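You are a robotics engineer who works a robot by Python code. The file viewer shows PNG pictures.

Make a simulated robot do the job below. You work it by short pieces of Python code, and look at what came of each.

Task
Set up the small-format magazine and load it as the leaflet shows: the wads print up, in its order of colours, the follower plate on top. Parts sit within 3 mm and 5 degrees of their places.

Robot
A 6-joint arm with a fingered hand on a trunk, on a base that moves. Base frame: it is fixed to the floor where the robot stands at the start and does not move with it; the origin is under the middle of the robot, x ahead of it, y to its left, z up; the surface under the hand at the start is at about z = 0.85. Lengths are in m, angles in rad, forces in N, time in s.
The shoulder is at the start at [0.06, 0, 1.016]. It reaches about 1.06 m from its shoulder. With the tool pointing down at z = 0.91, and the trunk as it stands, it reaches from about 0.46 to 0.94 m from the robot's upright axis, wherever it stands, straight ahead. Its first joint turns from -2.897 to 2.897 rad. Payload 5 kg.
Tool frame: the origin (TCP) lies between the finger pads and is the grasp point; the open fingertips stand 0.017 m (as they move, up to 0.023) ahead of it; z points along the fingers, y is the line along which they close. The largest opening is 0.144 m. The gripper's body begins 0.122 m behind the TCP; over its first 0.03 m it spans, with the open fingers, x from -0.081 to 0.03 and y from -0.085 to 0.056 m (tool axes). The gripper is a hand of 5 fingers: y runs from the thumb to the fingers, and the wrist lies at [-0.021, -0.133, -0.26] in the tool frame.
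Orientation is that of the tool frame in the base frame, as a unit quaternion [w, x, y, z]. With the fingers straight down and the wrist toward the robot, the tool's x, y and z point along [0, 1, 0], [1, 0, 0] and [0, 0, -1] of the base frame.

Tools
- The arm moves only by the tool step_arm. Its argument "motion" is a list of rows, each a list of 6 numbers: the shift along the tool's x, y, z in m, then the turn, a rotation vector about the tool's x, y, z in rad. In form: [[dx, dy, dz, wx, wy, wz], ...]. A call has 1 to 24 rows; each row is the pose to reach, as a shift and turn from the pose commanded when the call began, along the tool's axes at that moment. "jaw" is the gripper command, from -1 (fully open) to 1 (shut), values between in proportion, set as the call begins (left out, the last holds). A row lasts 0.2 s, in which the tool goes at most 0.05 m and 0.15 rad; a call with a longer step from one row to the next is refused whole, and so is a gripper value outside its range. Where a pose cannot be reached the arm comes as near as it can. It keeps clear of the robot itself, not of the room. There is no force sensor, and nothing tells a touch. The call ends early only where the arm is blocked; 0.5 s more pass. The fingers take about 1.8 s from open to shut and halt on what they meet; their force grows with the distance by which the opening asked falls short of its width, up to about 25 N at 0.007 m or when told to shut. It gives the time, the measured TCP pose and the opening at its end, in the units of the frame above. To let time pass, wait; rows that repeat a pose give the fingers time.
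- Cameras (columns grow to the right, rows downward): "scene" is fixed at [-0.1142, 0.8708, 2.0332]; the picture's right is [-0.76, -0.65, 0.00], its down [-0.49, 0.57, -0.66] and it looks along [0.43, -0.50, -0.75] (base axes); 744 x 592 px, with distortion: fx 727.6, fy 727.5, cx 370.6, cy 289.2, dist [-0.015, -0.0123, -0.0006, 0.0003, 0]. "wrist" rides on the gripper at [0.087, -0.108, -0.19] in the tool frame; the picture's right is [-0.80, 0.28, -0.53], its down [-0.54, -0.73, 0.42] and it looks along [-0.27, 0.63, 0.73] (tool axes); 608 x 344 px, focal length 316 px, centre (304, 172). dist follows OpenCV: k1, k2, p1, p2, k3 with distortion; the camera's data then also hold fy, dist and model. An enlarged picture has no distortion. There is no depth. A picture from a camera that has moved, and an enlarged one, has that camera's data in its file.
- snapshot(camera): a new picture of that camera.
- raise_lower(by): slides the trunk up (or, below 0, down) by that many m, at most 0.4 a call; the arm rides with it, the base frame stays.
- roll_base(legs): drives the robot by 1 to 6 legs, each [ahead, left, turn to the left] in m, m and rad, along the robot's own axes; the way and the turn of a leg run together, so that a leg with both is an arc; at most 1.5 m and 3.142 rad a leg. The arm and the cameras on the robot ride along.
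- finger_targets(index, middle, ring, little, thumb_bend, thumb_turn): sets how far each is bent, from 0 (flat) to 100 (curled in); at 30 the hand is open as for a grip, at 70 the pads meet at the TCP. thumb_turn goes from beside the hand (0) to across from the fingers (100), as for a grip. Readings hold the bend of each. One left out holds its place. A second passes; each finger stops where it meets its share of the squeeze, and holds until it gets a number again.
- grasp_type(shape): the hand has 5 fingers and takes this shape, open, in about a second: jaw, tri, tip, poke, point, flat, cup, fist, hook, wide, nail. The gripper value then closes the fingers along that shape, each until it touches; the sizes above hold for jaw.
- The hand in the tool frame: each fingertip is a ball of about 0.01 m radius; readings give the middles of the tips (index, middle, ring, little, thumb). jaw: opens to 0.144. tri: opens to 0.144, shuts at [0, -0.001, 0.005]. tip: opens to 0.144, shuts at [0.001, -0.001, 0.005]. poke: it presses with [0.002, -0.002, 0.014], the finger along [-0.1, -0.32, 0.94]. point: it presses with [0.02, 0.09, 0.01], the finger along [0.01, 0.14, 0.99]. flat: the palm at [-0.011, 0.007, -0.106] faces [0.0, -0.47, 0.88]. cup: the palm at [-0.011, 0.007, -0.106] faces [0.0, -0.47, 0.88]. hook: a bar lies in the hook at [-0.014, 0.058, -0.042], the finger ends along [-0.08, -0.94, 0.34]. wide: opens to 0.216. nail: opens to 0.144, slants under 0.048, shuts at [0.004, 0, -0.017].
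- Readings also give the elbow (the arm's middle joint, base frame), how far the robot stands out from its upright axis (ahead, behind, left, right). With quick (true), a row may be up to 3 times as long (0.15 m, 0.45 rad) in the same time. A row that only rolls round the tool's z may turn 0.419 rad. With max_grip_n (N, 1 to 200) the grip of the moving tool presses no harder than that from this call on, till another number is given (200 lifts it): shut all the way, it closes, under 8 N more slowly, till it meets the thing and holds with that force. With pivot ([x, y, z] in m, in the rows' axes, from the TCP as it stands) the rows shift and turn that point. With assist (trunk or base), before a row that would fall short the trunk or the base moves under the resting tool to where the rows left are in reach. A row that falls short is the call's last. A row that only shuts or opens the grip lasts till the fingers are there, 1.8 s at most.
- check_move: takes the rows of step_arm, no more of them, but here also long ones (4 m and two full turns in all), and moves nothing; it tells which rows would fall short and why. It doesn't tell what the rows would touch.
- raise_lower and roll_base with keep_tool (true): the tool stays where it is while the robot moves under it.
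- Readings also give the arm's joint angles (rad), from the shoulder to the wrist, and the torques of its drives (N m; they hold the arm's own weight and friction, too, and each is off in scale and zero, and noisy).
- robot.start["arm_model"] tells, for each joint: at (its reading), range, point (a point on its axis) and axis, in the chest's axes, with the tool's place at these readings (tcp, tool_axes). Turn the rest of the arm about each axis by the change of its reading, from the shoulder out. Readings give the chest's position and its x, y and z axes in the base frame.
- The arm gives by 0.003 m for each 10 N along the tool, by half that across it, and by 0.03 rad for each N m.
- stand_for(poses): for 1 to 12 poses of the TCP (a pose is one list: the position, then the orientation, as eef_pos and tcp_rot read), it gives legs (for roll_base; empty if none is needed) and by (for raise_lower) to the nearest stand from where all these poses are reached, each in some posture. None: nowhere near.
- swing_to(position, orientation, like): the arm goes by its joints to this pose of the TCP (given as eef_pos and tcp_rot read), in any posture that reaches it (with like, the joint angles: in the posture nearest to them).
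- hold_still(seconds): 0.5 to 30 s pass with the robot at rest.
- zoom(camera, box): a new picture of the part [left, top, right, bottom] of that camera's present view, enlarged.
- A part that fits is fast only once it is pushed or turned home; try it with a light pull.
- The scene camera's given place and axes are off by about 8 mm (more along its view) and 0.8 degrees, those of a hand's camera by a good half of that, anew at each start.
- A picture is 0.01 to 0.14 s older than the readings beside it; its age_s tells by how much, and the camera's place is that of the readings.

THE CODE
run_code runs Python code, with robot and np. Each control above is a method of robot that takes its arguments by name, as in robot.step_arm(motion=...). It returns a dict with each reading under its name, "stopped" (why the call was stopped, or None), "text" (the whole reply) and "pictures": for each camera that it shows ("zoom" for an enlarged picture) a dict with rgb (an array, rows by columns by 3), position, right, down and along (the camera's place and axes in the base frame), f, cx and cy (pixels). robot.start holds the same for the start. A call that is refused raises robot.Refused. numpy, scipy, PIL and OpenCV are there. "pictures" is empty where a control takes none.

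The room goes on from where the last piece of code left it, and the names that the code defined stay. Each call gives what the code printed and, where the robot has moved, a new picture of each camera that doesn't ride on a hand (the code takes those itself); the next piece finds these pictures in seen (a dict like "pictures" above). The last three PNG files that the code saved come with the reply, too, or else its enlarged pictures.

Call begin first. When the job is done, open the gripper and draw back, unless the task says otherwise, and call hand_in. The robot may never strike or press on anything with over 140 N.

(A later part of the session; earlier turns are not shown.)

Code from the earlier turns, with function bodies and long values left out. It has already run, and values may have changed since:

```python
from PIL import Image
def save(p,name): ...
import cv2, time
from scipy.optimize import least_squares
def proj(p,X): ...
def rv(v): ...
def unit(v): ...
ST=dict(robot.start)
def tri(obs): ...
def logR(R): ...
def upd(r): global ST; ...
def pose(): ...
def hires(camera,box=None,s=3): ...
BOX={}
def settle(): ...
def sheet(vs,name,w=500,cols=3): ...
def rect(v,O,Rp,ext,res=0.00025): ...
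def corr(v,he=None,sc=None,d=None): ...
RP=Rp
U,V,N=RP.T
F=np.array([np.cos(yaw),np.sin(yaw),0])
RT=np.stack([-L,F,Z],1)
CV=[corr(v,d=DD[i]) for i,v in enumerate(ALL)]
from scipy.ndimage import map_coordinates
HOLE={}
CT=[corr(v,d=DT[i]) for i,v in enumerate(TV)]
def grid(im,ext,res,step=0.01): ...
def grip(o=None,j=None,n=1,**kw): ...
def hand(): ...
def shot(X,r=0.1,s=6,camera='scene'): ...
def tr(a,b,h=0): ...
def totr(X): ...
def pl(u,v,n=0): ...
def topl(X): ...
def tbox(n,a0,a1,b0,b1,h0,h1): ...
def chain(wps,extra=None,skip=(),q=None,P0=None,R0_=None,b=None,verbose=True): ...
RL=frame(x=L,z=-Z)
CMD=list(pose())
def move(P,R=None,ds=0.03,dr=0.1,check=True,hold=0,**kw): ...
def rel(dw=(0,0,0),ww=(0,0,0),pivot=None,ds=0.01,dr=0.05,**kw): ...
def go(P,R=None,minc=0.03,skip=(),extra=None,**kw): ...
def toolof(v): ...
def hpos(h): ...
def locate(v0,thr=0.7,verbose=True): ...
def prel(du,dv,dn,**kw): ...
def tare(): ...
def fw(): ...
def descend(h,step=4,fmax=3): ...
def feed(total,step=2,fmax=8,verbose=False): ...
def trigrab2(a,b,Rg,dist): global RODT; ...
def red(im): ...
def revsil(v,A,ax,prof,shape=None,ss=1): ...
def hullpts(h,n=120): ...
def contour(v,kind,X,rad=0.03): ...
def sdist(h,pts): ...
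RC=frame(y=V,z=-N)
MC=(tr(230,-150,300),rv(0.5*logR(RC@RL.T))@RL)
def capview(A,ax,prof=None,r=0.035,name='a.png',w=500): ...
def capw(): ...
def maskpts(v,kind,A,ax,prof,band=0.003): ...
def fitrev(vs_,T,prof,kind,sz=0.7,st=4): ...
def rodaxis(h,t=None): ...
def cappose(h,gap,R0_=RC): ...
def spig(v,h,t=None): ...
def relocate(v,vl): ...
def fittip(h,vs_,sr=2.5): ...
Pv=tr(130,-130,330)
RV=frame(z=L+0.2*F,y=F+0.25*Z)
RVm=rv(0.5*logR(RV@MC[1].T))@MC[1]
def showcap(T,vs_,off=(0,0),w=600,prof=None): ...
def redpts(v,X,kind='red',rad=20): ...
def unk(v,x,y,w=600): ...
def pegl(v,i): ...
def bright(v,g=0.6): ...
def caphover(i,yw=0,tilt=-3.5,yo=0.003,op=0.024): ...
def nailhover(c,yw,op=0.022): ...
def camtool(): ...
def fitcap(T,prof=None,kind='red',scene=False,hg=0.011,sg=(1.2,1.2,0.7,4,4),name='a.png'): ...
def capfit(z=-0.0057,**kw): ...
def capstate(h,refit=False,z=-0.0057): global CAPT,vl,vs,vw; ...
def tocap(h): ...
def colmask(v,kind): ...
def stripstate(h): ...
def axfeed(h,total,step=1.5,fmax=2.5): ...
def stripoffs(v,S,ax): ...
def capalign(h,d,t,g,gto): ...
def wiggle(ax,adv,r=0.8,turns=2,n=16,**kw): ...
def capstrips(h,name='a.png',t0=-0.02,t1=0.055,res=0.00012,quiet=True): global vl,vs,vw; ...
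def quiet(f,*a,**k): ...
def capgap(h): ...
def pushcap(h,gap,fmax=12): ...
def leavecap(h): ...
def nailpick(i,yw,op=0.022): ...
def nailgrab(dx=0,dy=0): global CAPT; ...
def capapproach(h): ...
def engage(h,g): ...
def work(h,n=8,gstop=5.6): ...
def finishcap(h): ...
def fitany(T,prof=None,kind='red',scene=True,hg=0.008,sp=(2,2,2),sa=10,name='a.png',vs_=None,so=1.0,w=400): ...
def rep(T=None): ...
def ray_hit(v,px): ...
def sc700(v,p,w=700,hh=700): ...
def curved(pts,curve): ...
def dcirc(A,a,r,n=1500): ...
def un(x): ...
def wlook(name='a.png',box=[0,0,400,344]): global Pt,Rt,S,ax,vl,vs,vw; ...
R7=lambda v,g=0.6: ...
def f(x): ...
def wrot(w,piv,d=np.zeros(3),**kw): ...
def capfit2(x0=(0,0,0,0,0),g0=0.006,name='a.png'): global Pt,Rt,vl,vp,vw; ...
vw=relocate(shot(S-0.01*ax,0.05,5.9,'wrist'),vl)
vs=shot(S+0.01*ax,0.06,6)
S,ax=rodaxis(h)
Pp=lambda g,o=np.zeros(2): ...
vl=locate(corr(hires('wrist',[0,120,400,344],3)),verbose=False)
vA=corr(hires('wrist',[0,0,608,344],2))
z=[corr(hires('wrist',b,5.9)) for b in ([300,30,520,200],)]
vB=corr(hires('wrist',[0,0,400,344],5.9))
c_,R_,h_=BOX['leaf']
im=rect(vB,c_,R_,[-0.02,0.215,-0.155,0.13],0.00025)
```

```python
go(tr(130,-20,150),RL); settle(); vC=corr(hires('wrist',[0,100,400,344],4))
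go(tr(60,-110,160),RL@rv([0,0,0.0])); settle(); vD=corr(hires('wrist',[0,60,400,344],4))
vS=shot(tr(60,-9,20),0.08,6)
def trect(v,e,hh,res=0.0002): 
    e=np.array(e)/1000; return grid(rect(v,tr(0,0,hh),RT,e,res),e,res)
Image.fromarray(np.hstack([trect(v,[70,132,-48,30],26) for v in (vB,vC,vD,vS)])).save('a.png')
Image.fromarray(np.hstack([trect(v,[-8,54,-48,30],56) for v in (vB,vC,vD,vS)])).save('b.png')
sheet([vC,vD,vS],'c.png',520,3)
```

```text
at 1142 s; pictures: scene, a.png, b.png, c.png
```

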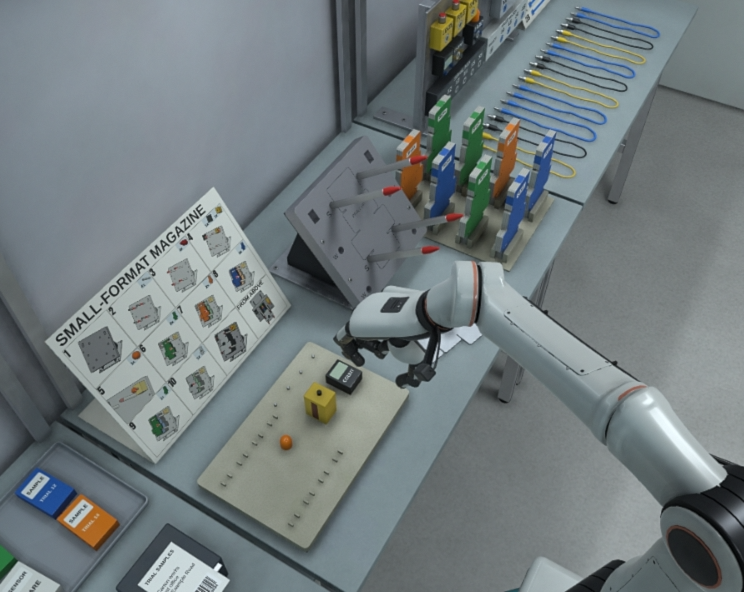

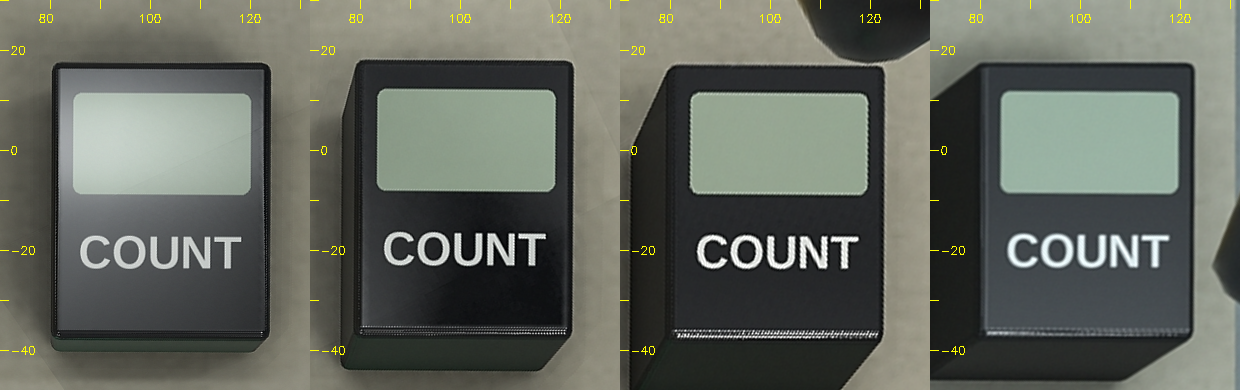

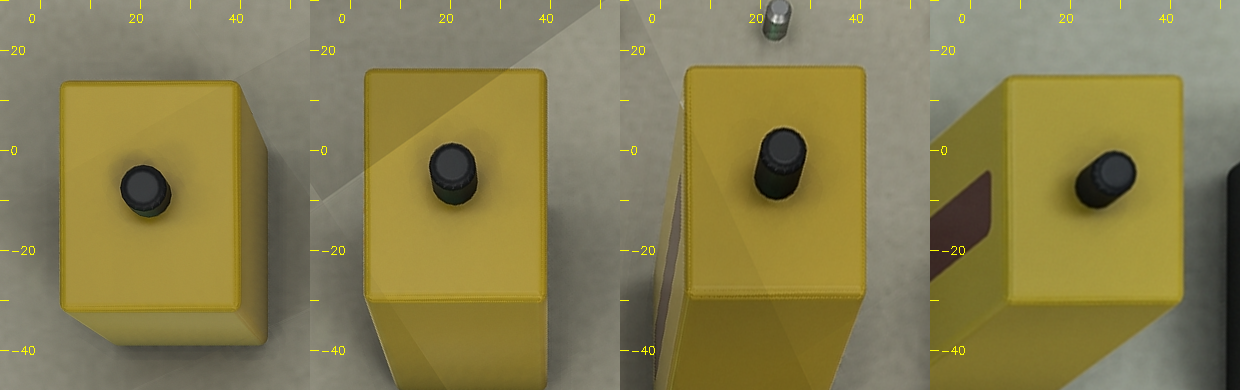

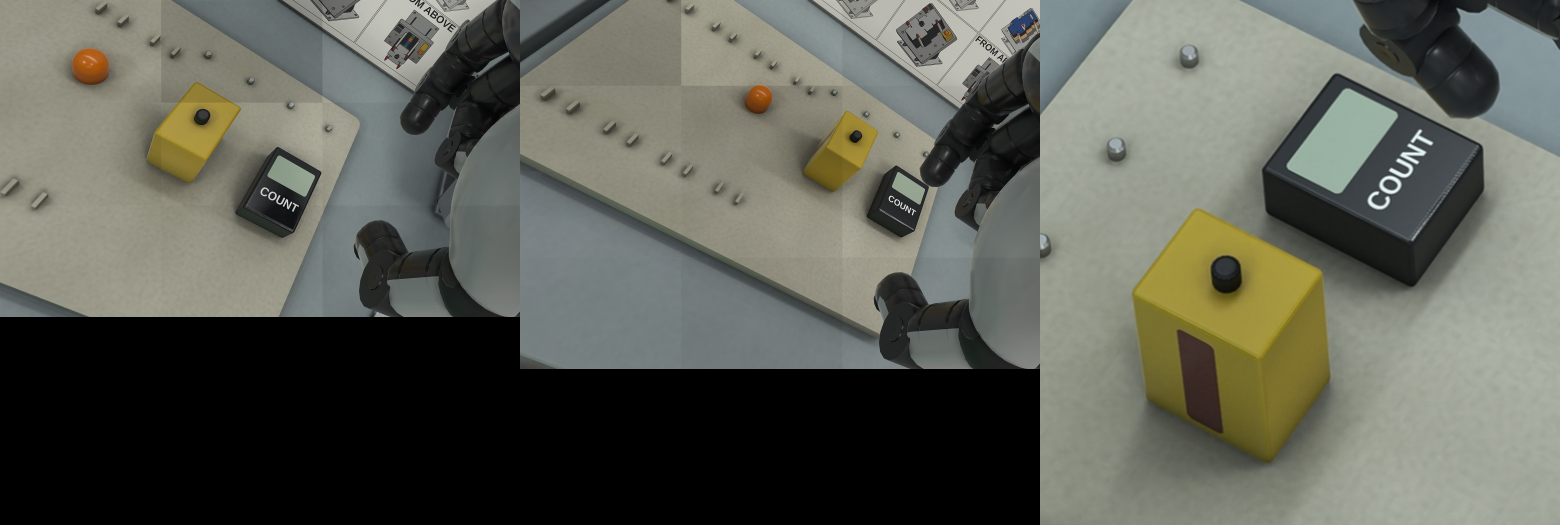

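```python
def tri_rect(obs,h0):
    return tri([(v,*proj(v,tr(a,b,h0))[0]) for v,a,b in obs])
X,e=tri_rect([(vB,22.0,-9.1),(vC,21.1,-7.0),(vD,23.0,-6.4),(vS,24.95,-7.8)],56); print('sensor top',totr(X),e); SEN=totr(X)
X,e=tri_rect([(vB,20.3,-7.4),(vC,20.4,-2.4),(vD,24.7,0.4),(vS,29.3,-4.0)],56); print('stud top',totr(X),e)
X,e=tri_rect([(vB,102.4,1.3),(vC,101.3,2.0),(vD,101.8,1.3),(vS,102.0,1.5)],26); print('display',totr(X),e); 
```

```text
sensor top [22.1518 -9.8522 61.2183] [0.65, 0.87, 0.31, 0.17]
stud top [22.0079 -9.7269 70.224 ] [0.6, 1.02, 0.5, 0.12]
display [101.9161   1.5888  25.8628] [0.56, 0.75, 0.16, 0.15]
at 1142 s; pictures: none, as the robot has not moved
```

```python
upd(robot.grasp_type(shape='tri')); grip(0.066,max_grip_n=25); settle(); hand()
tbox('sensor',4,40,-33,13.5,0,71); tbox('counter',80,123.5,-38,18,0,26.5)
print('pick'); q=chain([(tr(18.7,-9.85,130),RL),(tr(18.7,-9.85,47),RL)],skip=('sensor',))
Ps=lambda n:pl(HOLE['sen'][0]*1000-3.5,HOLE['sen'][1]*1000,n+47)
print('place'); q=chain([(tr(18.7,-9.85,130),RL),(tr(80,0,220),RL),MC,(Ps(200),RC),(Ps(30),RC),(Ps(0),RC)],skip=('sensor',))
print(np.round(topl(MC[0])))
```

```text
tri 0.0657 [52.0, 52.0, 95.0, 96.0, 52.0, 100.0] [[0.0126, 0.0433, 0.0062], [-0.0123, 0.0426, 0.0053], [-0.0347, -0.0104, -0.0779], [-0.0519, -0.0115, -0.0885], [-0.0008, -0.0445, 0.0041]]
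pick
   [ 0.33  0.03  1.86  0.13  0.76 -0.72] {'s': 0.176, 'j2': -0.18, 'c': (0.1, 'tray')}
   [ 0.33  0.11  1.98  0.3   0.54 -0.8 ] {'s': 0.136, 'j2': 0.04, 'c': (0.017, 'tray')}
place
   [ 0.33  0.03  1.86  0.13  0.76 -0.72] {'s': 0.176, 'j2': -0.18, 'c': (0.1, 'tray')}
   [ 0.44  0.09  1.57  0.05  1.06 -0.86] {'s': 0.174, 'j2': 0.03, 'c': (0.104, 'counter')}
   [ 1.08 -0.13  1.83  0.74  1.28 -1.81] {'s': 0.177, 'j2': -0.14, 'c': (0.105, 'rod_ul')}
   [ 1.18  0.58  1.04  1.17  1.4  -2.02] {'s': 0.117, 'j2': -0.1, 'c': (0.058, 'rod_ur')}
   [ 1.    0.84  0.87  1.32  1.18 -2.05] {'s': 0.093, 'j2': 0.6, 'c': (0.017, 'rod_ur')}
   [ 0.98  0.9   0.81  1.33  1.15 -2.04] {'s': 0.083, 'j2': 0.84, 'c': (0.01, 'rod_ur')}
[-137.  -47.  290.]
at 1146 s; pictures: scene
```

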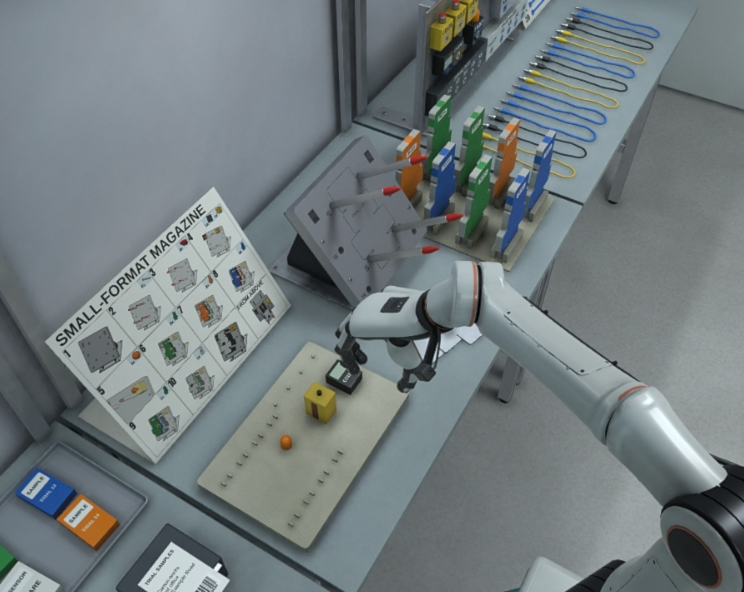

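```python
LS=rv([0,np.radians(7),0])   # lean in tool axes
print(np.round(RT.T@(RL@LS),2))
Rg=RL@LS; Rp_=RC@LS
Ps=lambda n:pl(HOLE['sen'][0]*1000+0.7,HOLE['sen'][1]*1000,n+47)
q=chain([(tr(80,0,220),RL),MC,(Ps(200),Rp_),(Ps(30),Rp_),(Ps(0),Rp_)],skip=('sensor',))
```

```text
[[-0.99 -0.   -0.12]
 [-0.    1.   -0.  ]
 [ 0.12  0.   -0.99]]
   [ 0.44  0.09  1.57  0.05  1.06 -0.86] {'s': 0.174, 'j2': -0.18, 'c': (0.123, 'counter')}
   [ 1.08 -0.13  1.83  0.74  1.28 -1.81] {'s': 0.177, 'j2': -0.14, 'c': (0.105, 'rod_ul')}
   [ 1.2   0.73  0.81  1.09  1.54 -1.91] {'s': 0.088, 'j2': -0.09, 'c': (0.057, 'rod_ur')}
   [ 1.03  1.02  0.56  1.19  1.33 -1.87] {'s': 0.051, 'j2': 0.74, 'c': (0.034, 'rod_ur')}
   [ 1.    1.13  0.41  1.18  1.29 -1.82] {'s': 0.029, 'j2': 1.03, 'c': (0.026, 'wads')}
at 1146 s; pictures: none, as the robot has not moved
```

```python
LS=rv([0,np.radians(2),0]); Rg=RL@LS; Rp_=RC@LS
q=chain([(tr(80,0,220),RL),MC,(Ps(200),Rp_),(Ps(30),Rp_),(Ps(0),Rp_)],skip=('sensor',))
go(tr(22.3,-9.3,130),Rg); move(tr(22.3,-9.3,75),Rg,ds=0.015); settle(); tare(); descend(47,7)
v1=corr(hires('wrist',[150,100,450,344],3)); v2=shot(tr(22,-9,40),0.07,6); sheet([v1,v2],'a.png',700,2)
```

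```text
[ 0.44  0.09  1.57  0.05  1.06 -0.86] {'s': 0.174, 'j2': -0.18, 'c': (0.123, 'counter')}
   [ 1.08 -0.13  1.83  0.74  1.28 -1.81] {'s': 0.177, 'j2': -0.14, 'c': (0.105, 'rod_ul')}
   [ 1.19  0.63  0.96  1.15  1.44 -1.98] {'s': 0.108, 'j2': -0.09, 'c': (0.058, 'rod_ur')}
   [ 1.01  0.9   0.78  1.27  1.23 -2.  ] {'s': 0.081, 'j2': 0.64, 'c': (0.024, 'rod_ur')}
   [ 0.98  0.97  0.7   1.28  1.19 -1.98] {'s': 0.07, 'j2': 0.9, 'c': (0.018, 'rod_ur')}
cmd [22.3 -9.3 47. ] d [ 1.6 -1.8 -1.9] F [-0.  -0.4 -0. ] op 0.0654
at 1153 s; pictures: scene, a.png
```

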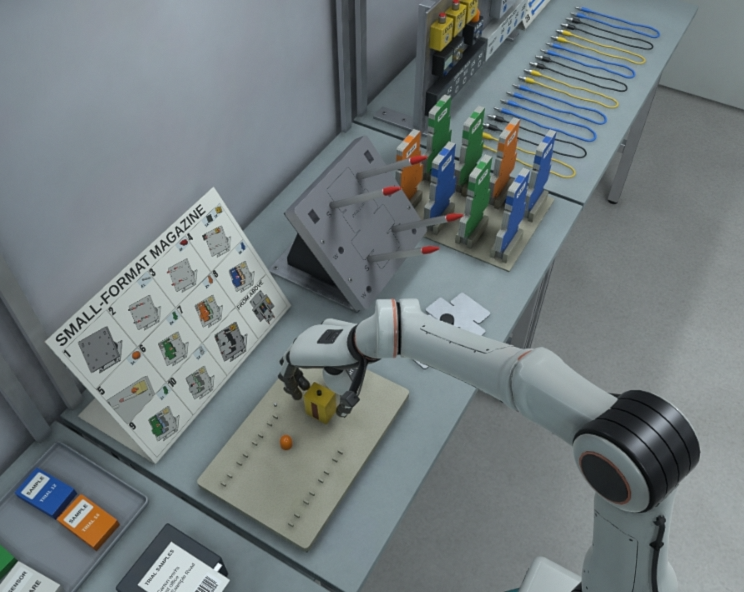

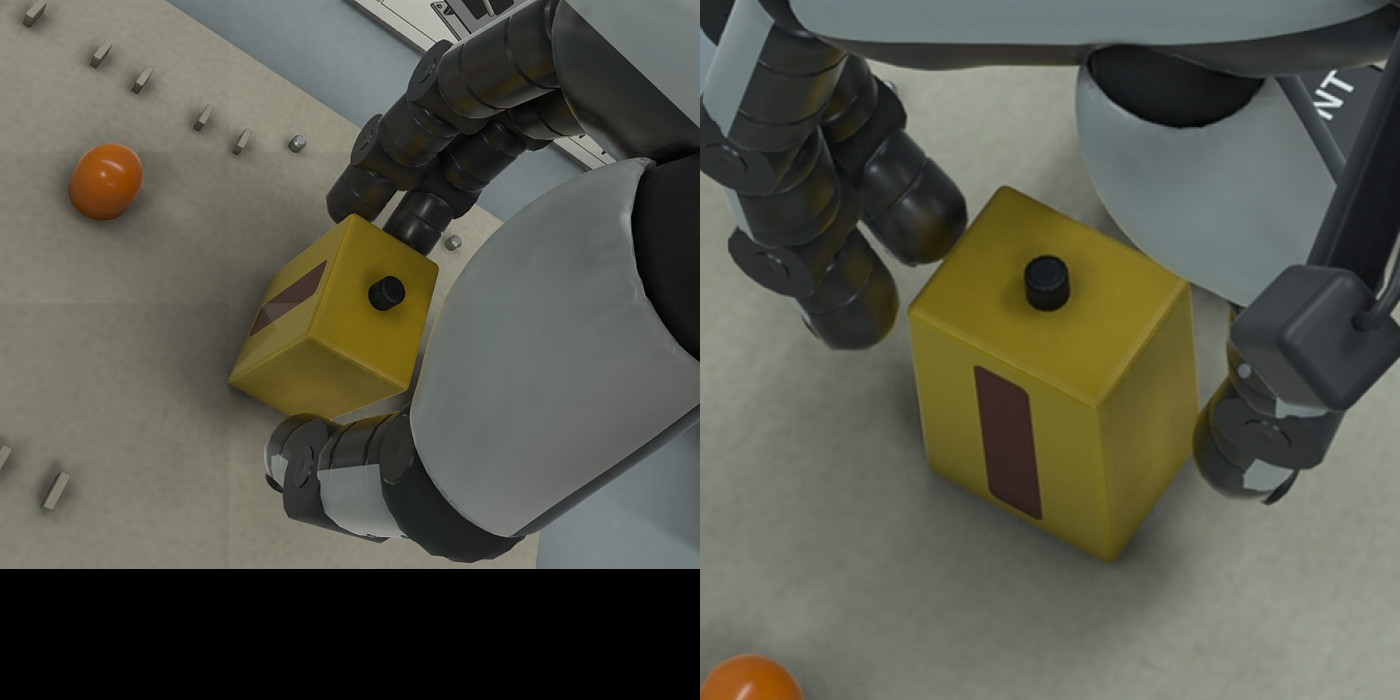

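```python
def boxedges(hx,hy,z0,z1):
    c=[(-hx,-hy),(hx,-hy),(hx,hy),(-hx,hy)]; nr=[(0,-1,0),(1,0,0),(0,1,0),(-1,0,0)]; E=[]
    for i in range(4):
        a,b=c[i],c[(i+1)%4]
        E.append((np.r_[a,z1],np.r_[b,z1],np.array(nr[i]),np.array([0,0,1])))
        E.append((np.r_[a,z0],np.r_[b,z0],np.array(nr[i]),np.array([0,0,-1])))
        E.append((np.r_[b,z0],np.r_[b,z1],np.array(nr[i]),np.array(nr[(i+1)%4])))
    return [(a/1000,b/1000,n1,n2) for a,b,n1,n2 in E]
def visedges(v,P,R,E):
    out=[]
    for a,b,n1,n2 in E:
        A,B=P+R@a,P+R@b; w=v['position']-(A+B)/2; k=int(w@(R@n1)>0)+int(w@(R@n2)>0)
        if k: out.append((a,b,k))
    return out
def drawm(v,P,R,E,W=700,g=0.7,col=(0,255,0),im=None):
    k=W/v['rgb'].shape[1]
    if im is None: im=cv2.resize(bright(v,g)['rgb'],(W,int(round(v['rgb'].shape[0]*k))),interpolation=cv2.INTER_CUBIC if k>1 else cv2.INTER_AREA)
    for a,b,_ in visedges(v,P,R,E):
        ln=(proj(v,np.array([P+R@a,P+R@b]))+0.5)*k-0.5; cv2.polylines(im,[np.round(ln*16).astype(np.int32)],False,col,1,cv2.LINE_AA,4)
    return im
def edgefit(vs_,P,R,E,sp=(2,2,2),sa=(2,2,2),srs=(3,1.5,0.8),okf=None,verbose=True,minedge=0.012,ctr=np.zeros(3)):
    # pose (P,R) of an edge model; corrections in the model's own axes (mm, deg) about ctr
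    G=[np.log(cv2.GaussianBlur(v['rgb'].astype(np.float32),(0,0),1.2)+12) for v in vs_]
    un=lambda x:(P+R@ctr+R@x[:3]/1000-R@rv(np.radians(x[3:]))@ctr,R@rv(np.radians(x[3:])))
    x=np.zeros(6)
    for sr in srs:
        P1,R1=un(x); M=[]
        for i,(v,g) in enumerate(zip(vs_,G)):
            k=v['f']/np.linalg.norm(P1-v['position'])/1000
            for a,b,vis in visedges(v,P1,R1,E):
                Ln=np.linalg.norm(b-a); n=max(2,int(Ln/0.002)); t=np.linspace(0.002/Ln if Ln>0.008 else 0.25,1-(0.002/Ln if Ln>0.008 else 0.25),n)[:,None]; X=a+t*(b-a); p=proj(v,P1+X@R1.T)
                d=unit(p[-1]-p[0]); nn=np.array([-d[1],d[0]]); s=np.arange(-sr*k,sr*k+0.5,0.5)
                for Xi,pi in zip(X,p):
                    if not(4<pi[0]<g.shape[1]-4 and 4<pi[1]<g.shape[0]-4): continue
                    Q=pi+s[:,None]*nn; pr=np.mean([np.stack([map_coordinates(g[...,c],[Q[:,1]+o*d[1],Q[:,0]+o*d[0]],order=1,mode='nearest') for c in range(3)],1) for o in (-2,0,2)],0)
                    gr=np.linalg.norm(np.gradient(pr,axis=0),axis=1)*2; j=np.argmax(np.minimum(gr,0.3)*np.exp(-0.5*(s/(sr*k))**2)+1e-3*gr)
                    if gr[j]<minedge or j in (0,len(s)-1): continue
                    if okf is not None and not okf(v,Q[j],nn,k): continue
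                    M.append((i,Xi,Q[j],nn,k,1.0 if vis==1 else 0.5))
        I=np.array([m[0] for m in M]); X=np.array([m[1] for m in M]); Q=np.array([m[2] for m in M]); NN=np.array([m[3] for m in M]); K=np.array([m[4] for m in M]); Wt=np.array([m[5] for m in M])
        def res(x):
            P1,R1=un(x); r=np.zeros(len(M))
            for i,v in enumerate(vs_):
                m=I==i
                if m.any(): r[m]=((proj(v,P1+X[m]@R1.T)-Q[m])*NN[m]).sum(1)/K[m]
            return r
        c=sr/4
        def f(x): r=res(x); return np.r_[Wt*r/np.sqrt(1+(r/c)**2)/0.5,x[:3]/sp,x[3:]/sa]
        x=least_squares(f,x,jac=lambda x:np.array([(f(x+d)-f(x-d))/0.02 for d in np.eye(6)*0.01]).T).x
    r=res(x)
    if verbose: print('edgefit',np.round(x,2),'n',len(M),'inl',int((abs(r)<0.3).sum()),'med',round(float(np.median(abs(r))),2))
    return un(x)
ES=boxedges(17.3,22.6,0,61.0)
def yel(v,q,nn,k):
    im=v['rgb']
    for sg in (1,-1):
        p=np.clip(np.round(q+sg*nn*1.2*k).astype(int),0,[im.shape[1]-1,im.shape[0]-1]); r,g,b=im[p[1],p[0]].astype(float)
        if r>50 and b<0.6*r and g>0.65*r: return True
    return False
Pa,Ra=edgefit([v2],tr(22.15,-9.85,0),RT,ES,sp=(1,1,0.1),sa=(.1,.1,1),okf=yel)
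Pb,Rb=edgefit([v1],tr(22.15,-9.85,0),RT,ES,sp=(3,3,3),sa=(.5,.5,1),okf=yel)
Pt,Rt=toolof(v1); print('sensor in tool',np.round(Rt.T@(Pb-Pt)*1000,1)); print(totr(Pt),totr(Pb))
sheet([dict(rgb=drawm(v1,Pb,Rb,ES)),dict(rgb=drawm(v2,Pa,Ra,ES))],'a.png',700,2)
```

```text
edgefit [ 0.24  0.49  0.    0.   -0.    0.18] n 206 inl 156 med 0.12
edgefit [ 1.96  1.13  0.43 -0.11  0.3   0.13] n 196 inl 147 med 0.11
sensor in tool [-1.7  2.3 45.9]
[ 24.0874 -10.8351  46.4114] [24.1116 -8.7207  0.4293]
at 1153 s; pictures: a.png
```

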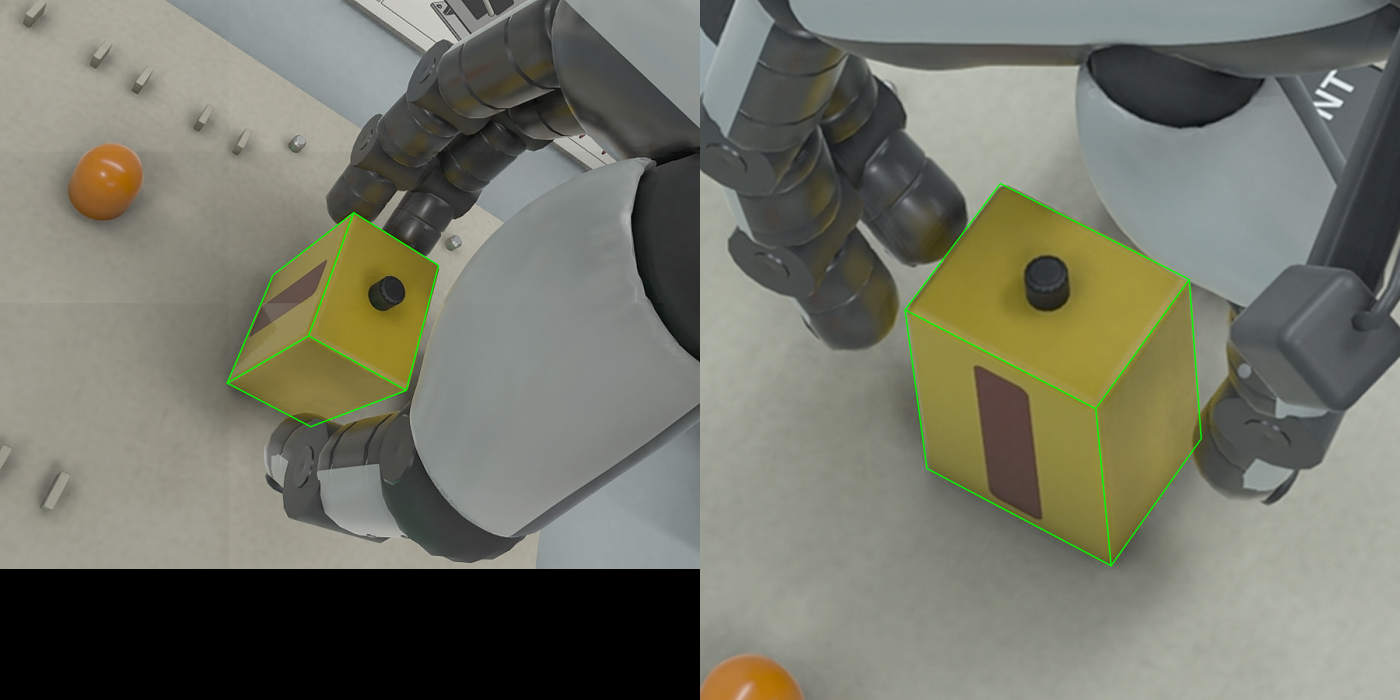

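```python
rel(0.003*F); settle(); tare(); grip(j=1,max_grip_n=15); settle(); hand(); print(fw())
for k in range(10):
    rel([0,0,0.002]); settle(); f_=fw(); print(np.round(f_,1),ST['opening'])
    if f_[2]>15: break
v1=corr(hires('wrist',[150,100,450,344],3)); v2=shot(tr(22,-9,30),0.06,6); sheet([v1,v2],'a.png',700,2)
```

```text
tri 0.0419 [59.0, 59.0, 99.0, 100.0, 58.0, 100.0] [[0.0117, 0.0293, 0.0055], [-0.0118, 0.029, 0.0045], [-0.0359, -0.0106, -0.0871], [-0.0518, -0.0086, -0.0951], [-0.0004, -0.032, 0.0039]]
[ 0.4162 -0.2768  1.3712]
[0.3 0.5 0.7] 0.0416
[ 0.1 -0.1  1.1] 0.0416
[0.3 0.7 1. ] 0.0416
[0.  1.2 1.1] 0.0416
[-0.1  1.3  0.5] 0.0416
[0.4 1.  0.8] 0.0416
[-0.2  1.3  1.2] 0.0416
[0.1 0.8 0.3] 0.0416
[0.4 0.8 0.6] 0.0416
[0.2 1.1 1. ] 0.0408
at 1167 s; pictures: scene, a.png
```

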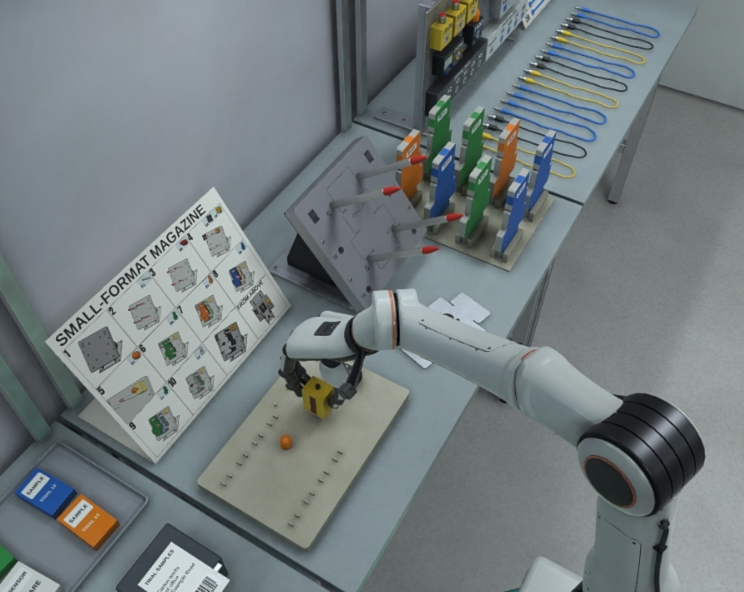

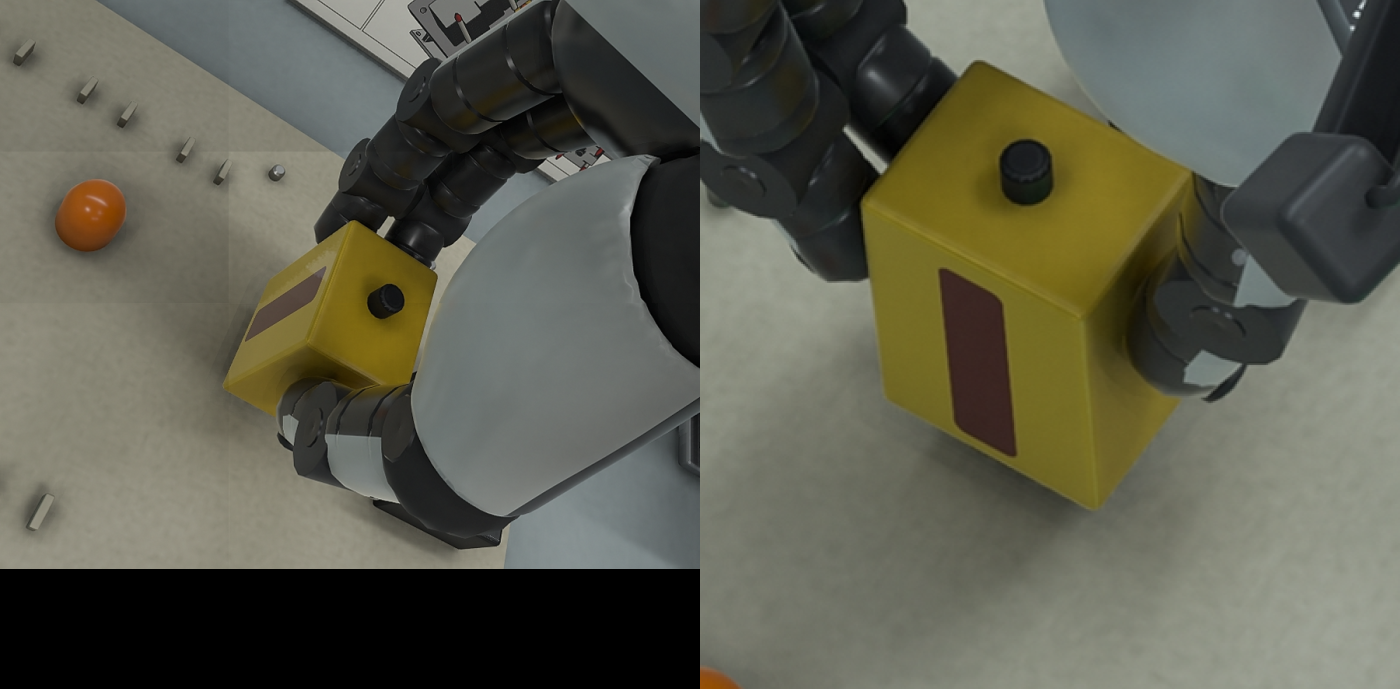

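```python
rel([0,0,0.03],ds=0.008); rel([0,0,0.08],ds=0.03); del BOX['sensor']
SENT=[np.array([-1.7,-0.7,45.9])/1000,Rg.T@RT]
def inhand(T,E,okf=None,scene=False,name='a.png',sp=(2,2,2),sa=(3,3,3),r=0.06,ctr=np.array([0,0,0.04]),srs=(3,1.5,0.8)):
    P,R=pose(); c=P+R@(T[0]+T[1]@ctr); v=shot(c,r,4,'wrist'); Pt,Rt=toolof(v)
    Pb,Rb=edgefit([v],Pt+Rt@T[0],Rt@T[1],E,sp=sp,sa=sa,okf=okf,ctr=ctr,srs=srs); T2=[Rt.T@(Pb-Pt),Rt.T@Rb]
    ims=[dict(rgb=drawm(v,Pb,Rb,E))]
    if scene: s=shot(c,r,6); ims.append(dict(rgb=drawm(s,Pb,Rb,E)))
    if name: sheet(ims,name,700,len(ims))
    print('in tool',np.round(T2[0]*1000,1)); return T2
xs=np.array([[0,0,0.02,0.03],[0,0,0.045,0.025]])
go(tr(80,0,220),RL,extra=xs); go(*MC,extra=xs); go(tr(200,-130,330),RVm,extra=xs); go(Pv,RV,extra=xs); settle()
SENT=inhand(SENT,ES,yel,True)
```

```text
edgefit [ 0.2  -0.24  0.35  0.11  0.47 -0.13] n 157 inl 132 med 0.07
in tool [-1.6 -0.9 45.6]
at 1177 s; pictures: scene, a.png
```

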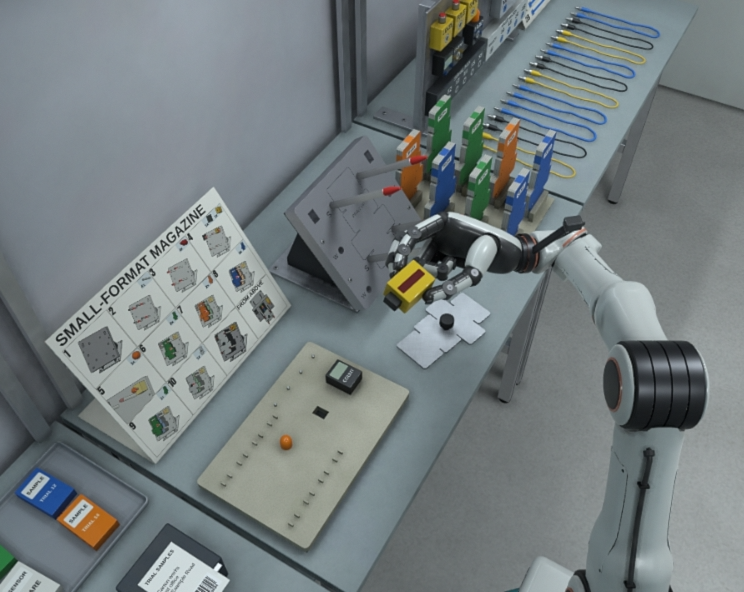

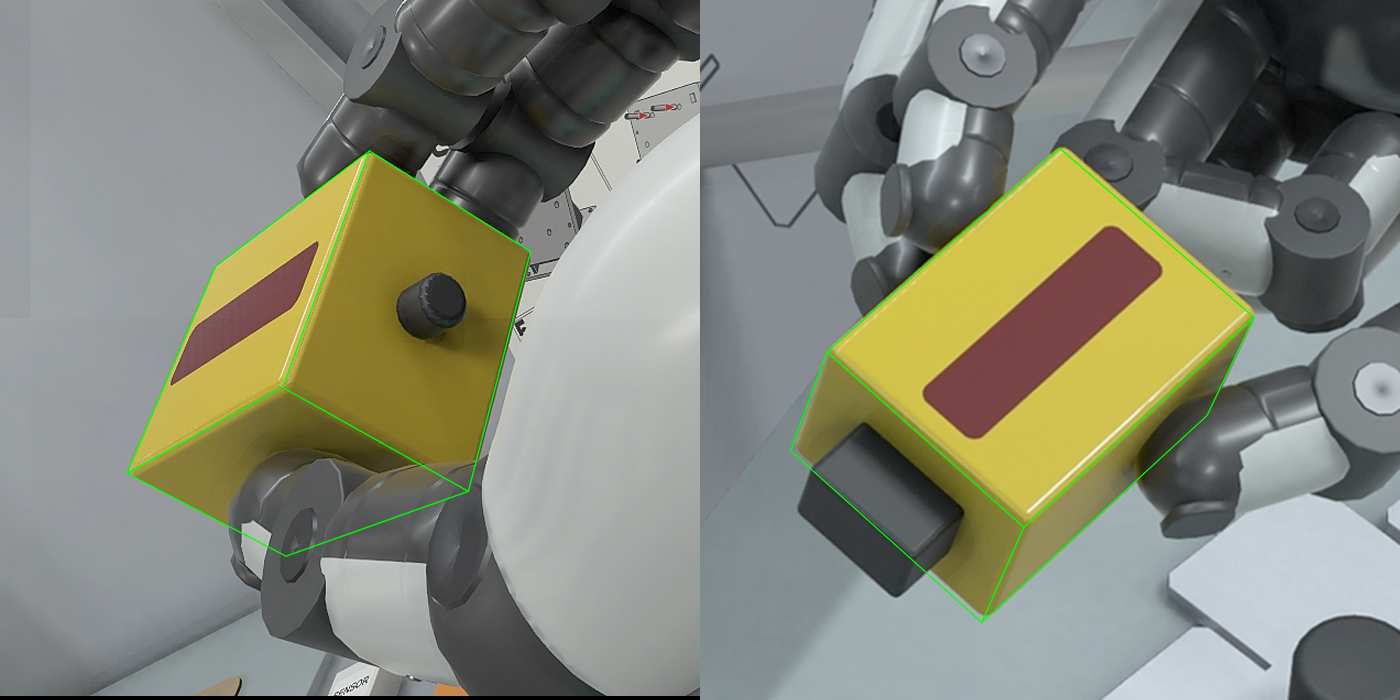

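```python
P,R=pose(); Pb,Rb=P+R@SENT[0],R@SENT[1]; s=shot(Pb+Rb@[0,0,0.02],0.055,6)
Pb,Rb=edgefit([s],Pb,Rb,ES,sp=(1.5,1.5,1.5),sa=(.3,.3,.3),okf=yel)
s2=shot(Pb+Rb@[0,0,-0.004],0.028,6)
im=drawm(s2,Pb,Rb,ES,900); im=drawm(s2,Pb,Rb,boxedges(8,12,-12,0),900,im=im,col=(255,0,255)); Image.fromarray(im).save('a.png')
```

```text
edgefit [-0.81 -0.6   0.95 -0.25 -0.11 -0.19] n 177 inl 121 med 0.09
at 1177 s; pictures: a.png
```

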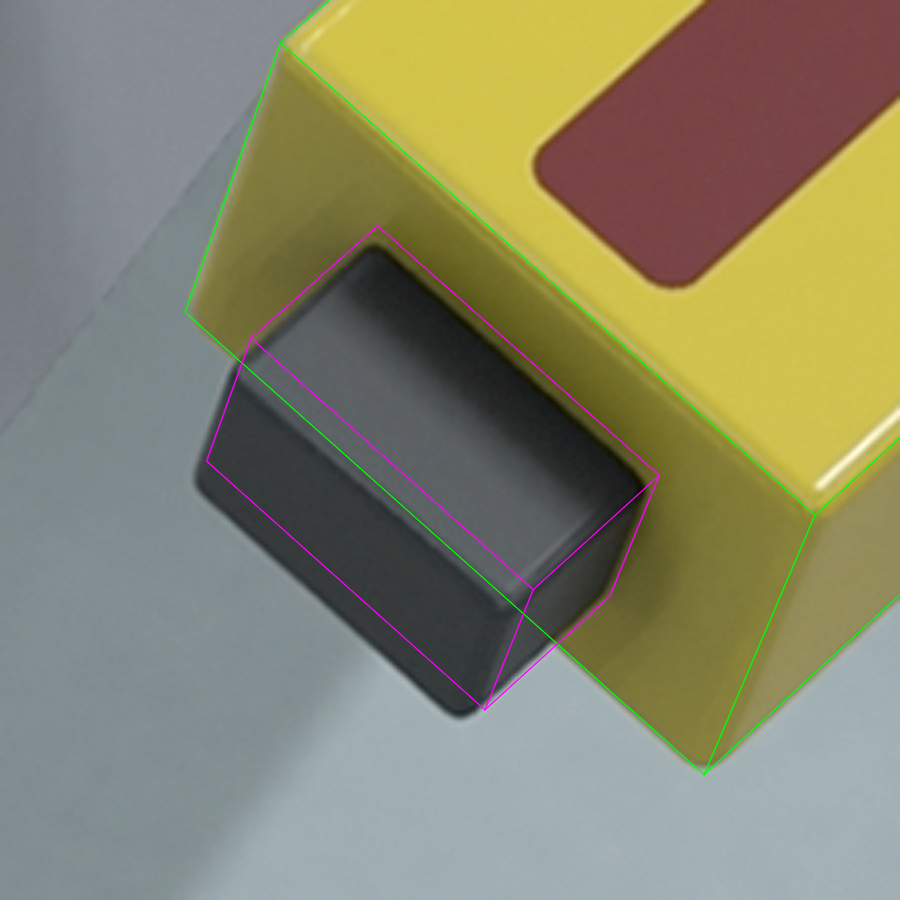

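```python
def objpose(T,Pw,Rw): R=Rw@T[1].T; return Pw-R@T[0],R
senP=lambda n:objpose(SENT,hpos('sen')+n/1000*N,RP)
go(tr(200,-130,330),RVm,extra=xs); go(*MC,extra=xs)
chain([senP(215),senP(40),senP(0)],extra=xs[:1])
go(*senP(215),extra=xs,minc=0.015); go(*senP(45),minc=0.012,ds=0.02); settle()
def placestate(T,E,key,okf,name='a.png',box=[0,60,450,344],r=0.06,refit=True,**kw):
    global vl,vw,vs,Pt,Rt
    vl=locate(corr(hires('wrist',box,3)),verbose=True); Pt,Rt=toolof(vl)
    if refit: T[:]=inhand(T,E,okf,name=None,**kw)
    Pb,Rb=Pt+Rt@T[0],Rt@T[1]; d=RP.T@(Pb-hpos(key))*1000; w=np.degrees(RP.T@logR(Rb@RP.T))
    print('offset',np.round(d,2),'turn',np.round(w,2))
    vw=relocate(shot(Pb+0.01*N,r,4,'wrist'),vl); vs=shot(Pb+0.01*N,r,6); ims=[]
    for v in (vw,vs):
        im=drawm(v,Pb,Rb,E); im=drawm(v,Pb,Rb,boxedges(7.5,11.5,-14,0),im=im,col=(255,0,255)); im=drawm(v,hpos(key),RP,boxedges(8.45,12.45,-0.01,0),im=im,col=(0,255,255)); ims.append(dict(rgb=im))
    sheet(ims,name,700,2); return d,w
d,w=placestate(SENT,ES,'sen',yel)
```

```text
[ 1.2   0.61  0.98  1.14  1.45 -1.98] {'s': 0.11, 'j2': -0.09, 'c': (0.034, 'rod_ur')}
   [ 1.02  0.87  0.82  1.27  1.23 -2.01] {'s': 0.086, 'j2': 0.62, 'c': (0.014, 'rod_ur')}
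   [ 0.98  0.96  0.72  1.29  1.18 -1.99] {'s': 0.072, 'j2': 0.87, 'c': (-0.004, 'plate')}
Traceback (most recent call last):
  File "code173", line 5, in <module>
    go(*senP(215),extra=xs,minc=0.015); go(*senP(45),minc=0.012,ds=0.02); settle()
    ~~^^^^^^^^^^^^^^^^^^^^^^^^^^^^^^^^
  File "code32", line 23, in go
    if q is None or info['c'][0]<minc: raise Exception('plan: %s'%(info,))
                                       ^^^^^^^^^^^^^^^^^^^^^^^^^^^^^^^^^^^
Exception: plan: {'s': 0.11, 'j2': -0.09, 'c': (0.014, 'rod_ur')}
at 1181 s; pictures: scene
```

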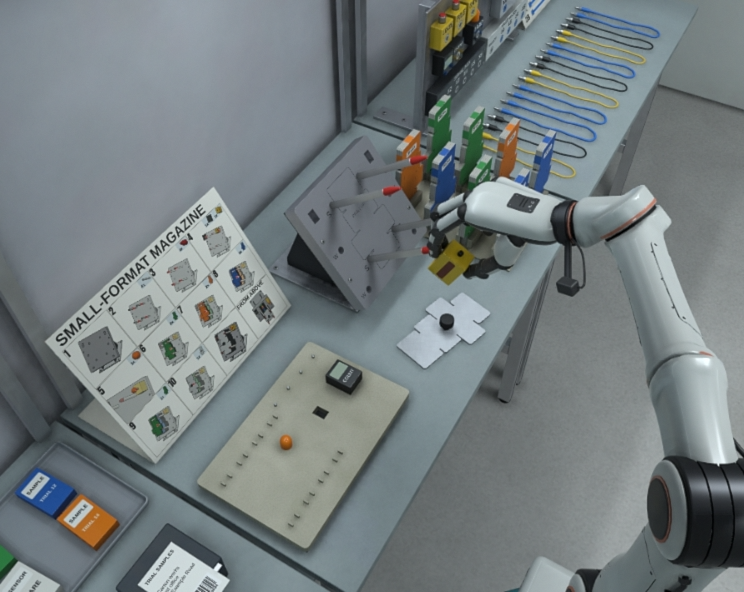

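```python
def placestate(T,E,key,okf,name='a.png',box=[0,60,450,344],r=0.06,refit=True,**kw):
    global vl,vw,vs,Pt,Rt
    vl=locate(corr(hires('wrist',box,3)),verbose=True); Pt,Rt=toolof(vl)
    if refit: T[:]=inhand(T,E,okf,name=None,**kw)
    Pb,Rb=Pt+Rt@T[0],Rt@T[1]; d=RP.T@(Pb-hpos(key))*1000; w=np.degrees(RP.T@logR(Rb@RP.T))
    print('offset',np.round(d,2),'turn',np.round(w,2))
    vw=relocate(shot(Pb+0.01*N,r,4,'wrist'),vl); vs=shot(Pb+0.01*N,r,6); ims=[]
    for v in (vw,vs):
        im=drawm(v,Pb,Rb,E); im=drawm(v,Pb,Rb,boxedges(7.5,11.5,-14,0),im=im,col=(255,0,255)); im=drawm(v,hpos(key),RP,boxedges(8.45,12.45,-0.01,0),im=im,col=(0,255,255)); ims.append(dict(rgb=im))
    sheet(ims,name,700,2); return d,w
go(*senP(240),extra=xs,minc=0.02); go(*senP(120),minc=0.012,ds=0.02); settle(); go(*senP(45),minc=0.012,ds=0.015); settle()
d,w=placestate(SENT,ES,'sen',yel)
```

```text
locate n 12 res 0.05 shift [ 0.5 -0.3 -0.5] [ 0.8  1.  -0.4]
edgefit [ 0.08  0.16 -0.12 -0.51 -0.44 -0.76] n 142 inl 116 med 0.03
in tool [-2.  -1.1 45.7]
offset [-1.21 -1.1  43.42] turn [-0.4  -0.05 -0.47]
at 1189 s; pictures: scene, a.png
```

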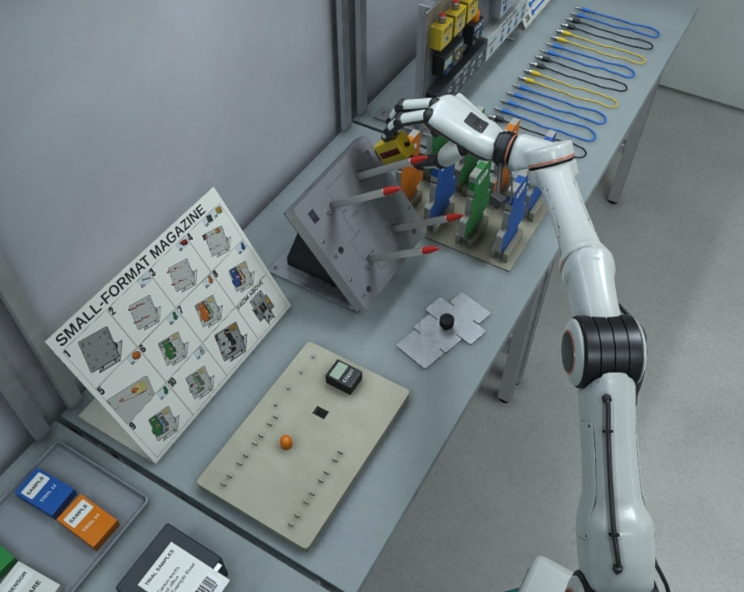

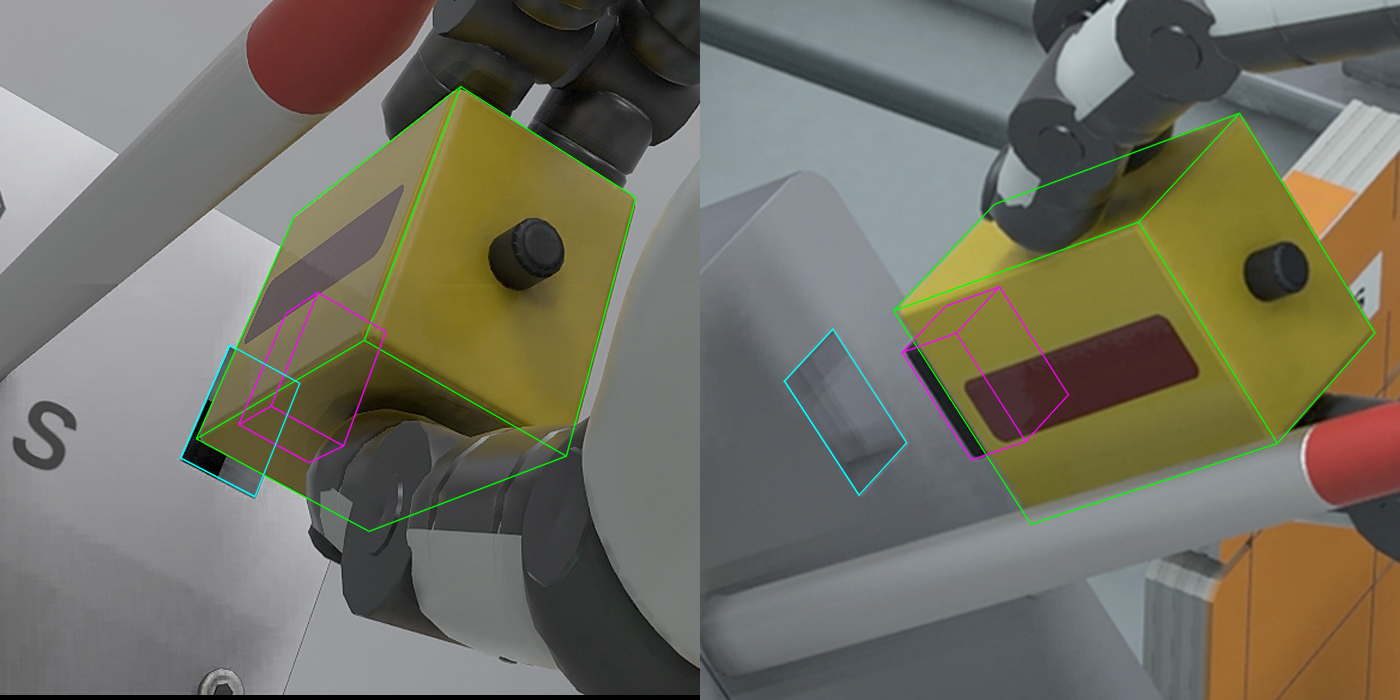

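```python
def twofit(T,E,key,okf,ctr=np.array([0,0,0.03])):
    Pb,Rb=edgefit([vw,vs],Pt+Rt@T[0],Rt@T[1],E,sp=(1.5,1.5,1.5),sa=(.7,.7,.7),okf=okf,srs=(1.5,0.8),ctr=ctr)
    pe=Pb-0.014*Rb[:,2]; d=RP.T@(pe-hpos(key))*1000; w=RP.T@logR(Rb@RP.T); print('peg end',np.round(d,2),'turn',np.round(np.degrees(w),2)); return d,w,pe
d,w,pe=twofit(SENT,ES,'sen',yel)
wrot(-RP@w,pe+CMD[0]-Pt,d=RP@(np.array([0,0,3.])-d)/1000,ds=0.008); settle()
placestate(SENT,ES,'sen',yel); d,w,pe=twofit(SENT,ES,'sen',yel)
```

```text
edgefit [-0.08 -0.15  0.15 -0.29 -0.01 -0.1 ] n 290 inl 234 med 0.08
peg end [-1.27 -1.57 29.58] turn [-0.69 -0.06 -0.57]
locate n 12 res 0.05 shift [ 0.9 -0.3 -0.4] [0.4 0.8 0.3]
edgefit [ 0.31  0.16 -0.03 -0.26 -0.05  0.32] n 136 inl 112 med 0.04
in tool [-2.3 -1.1 45.7]
offset [ 0.88 -0.07 16.38] turn [-0.3  -0.29  0.2 ]
edgefit [-0.06 -0.09  0.15  0.03 -0.05 -0.02] n 309 inl 229 med 0.08
peg end [ 0.93 -0.21  2.53] turn [-0.27 -0.34  0.18]
at 1190 s; pictures: scene, a.png
```

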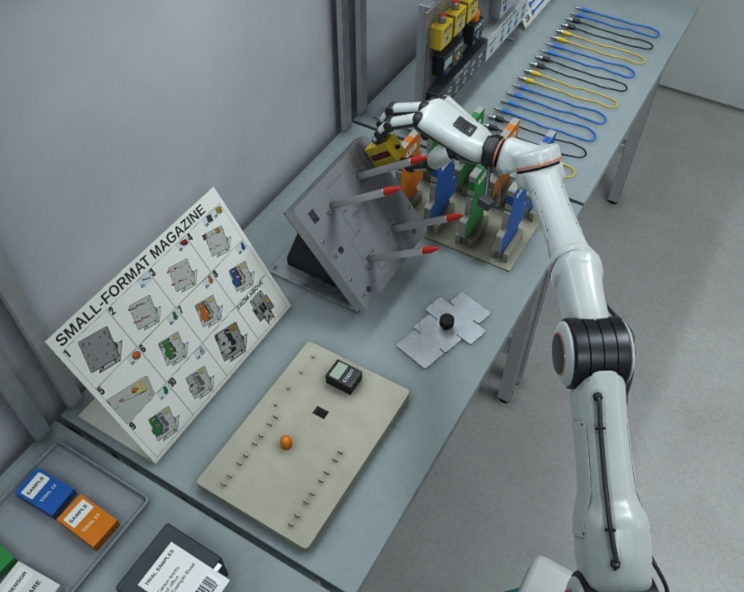

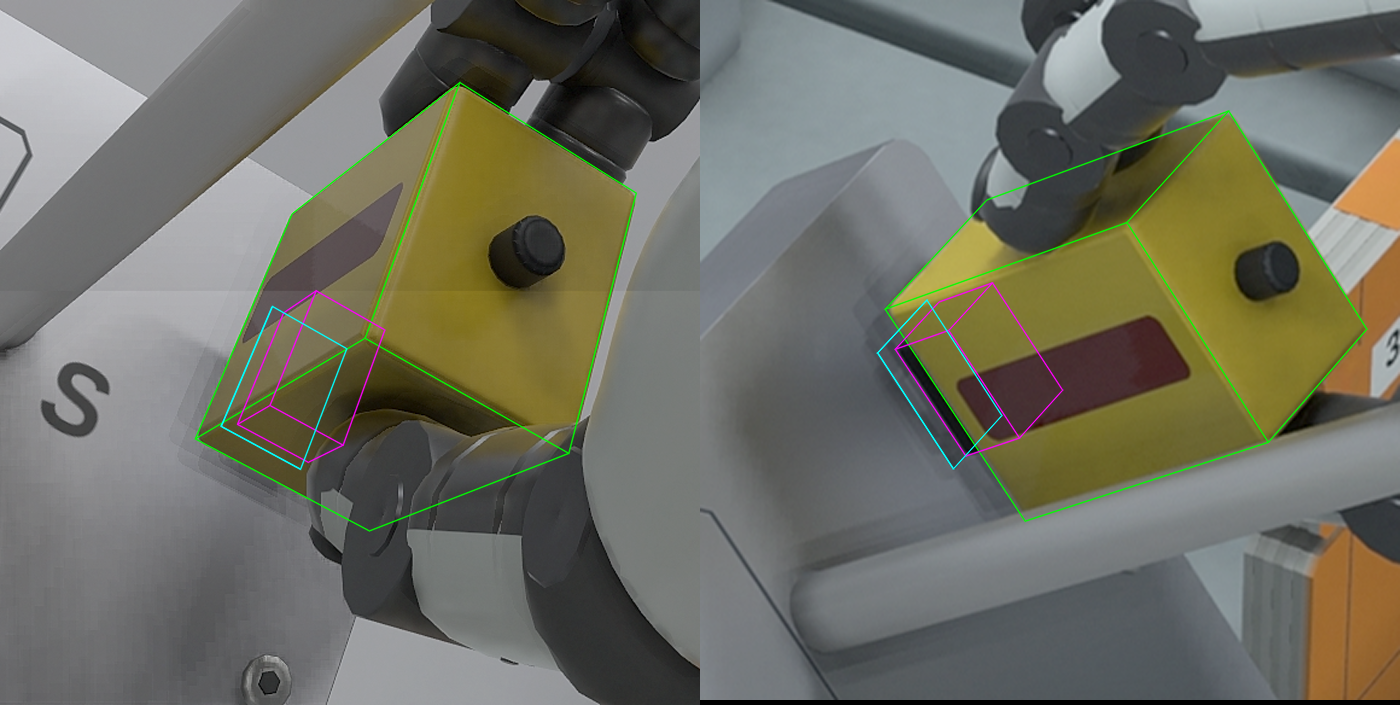

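```python
prel(-d[0]*0.9,-d[1],0); settle(); tare(); feed(10,1.25,5)
placestate(SENT,ES,'sen',yel); d,w,pe=twofit(SENT,ES,'sen',yel)
```

```text
[(6.25, [0.0, 1.7, -1.1]), (7.5, [-0.3, 2.4, -2.9]), (8.75, [-0.6, 2.6, -4.2]), (10.0, [-0.7, 2.8, -5.5])] force stop
locate n 12 res 0.06 shift [ 1.4  1.2 -1.1] [ 1.1 -0.6  0.4]
edgefit [-0.33 -0.39  0.42 -0.12  0.46 -0.6 ] n 134 inl 96 med 0.07
in tool [-1.6 -1.5 45.3]
offset [ 0.33 -0.12 10.85] turn [-0.56  0.05 -0.43]
edgefit [-0.13 -0.26  0.29  0.5  -0.08  0.16] n 284 inl 213 med 0.07
peg end [ 0.25 -0.12 -2.85] turn [-0.06 -0.03 -0.27]
at 1200 s; pictures: scene, a.png
```

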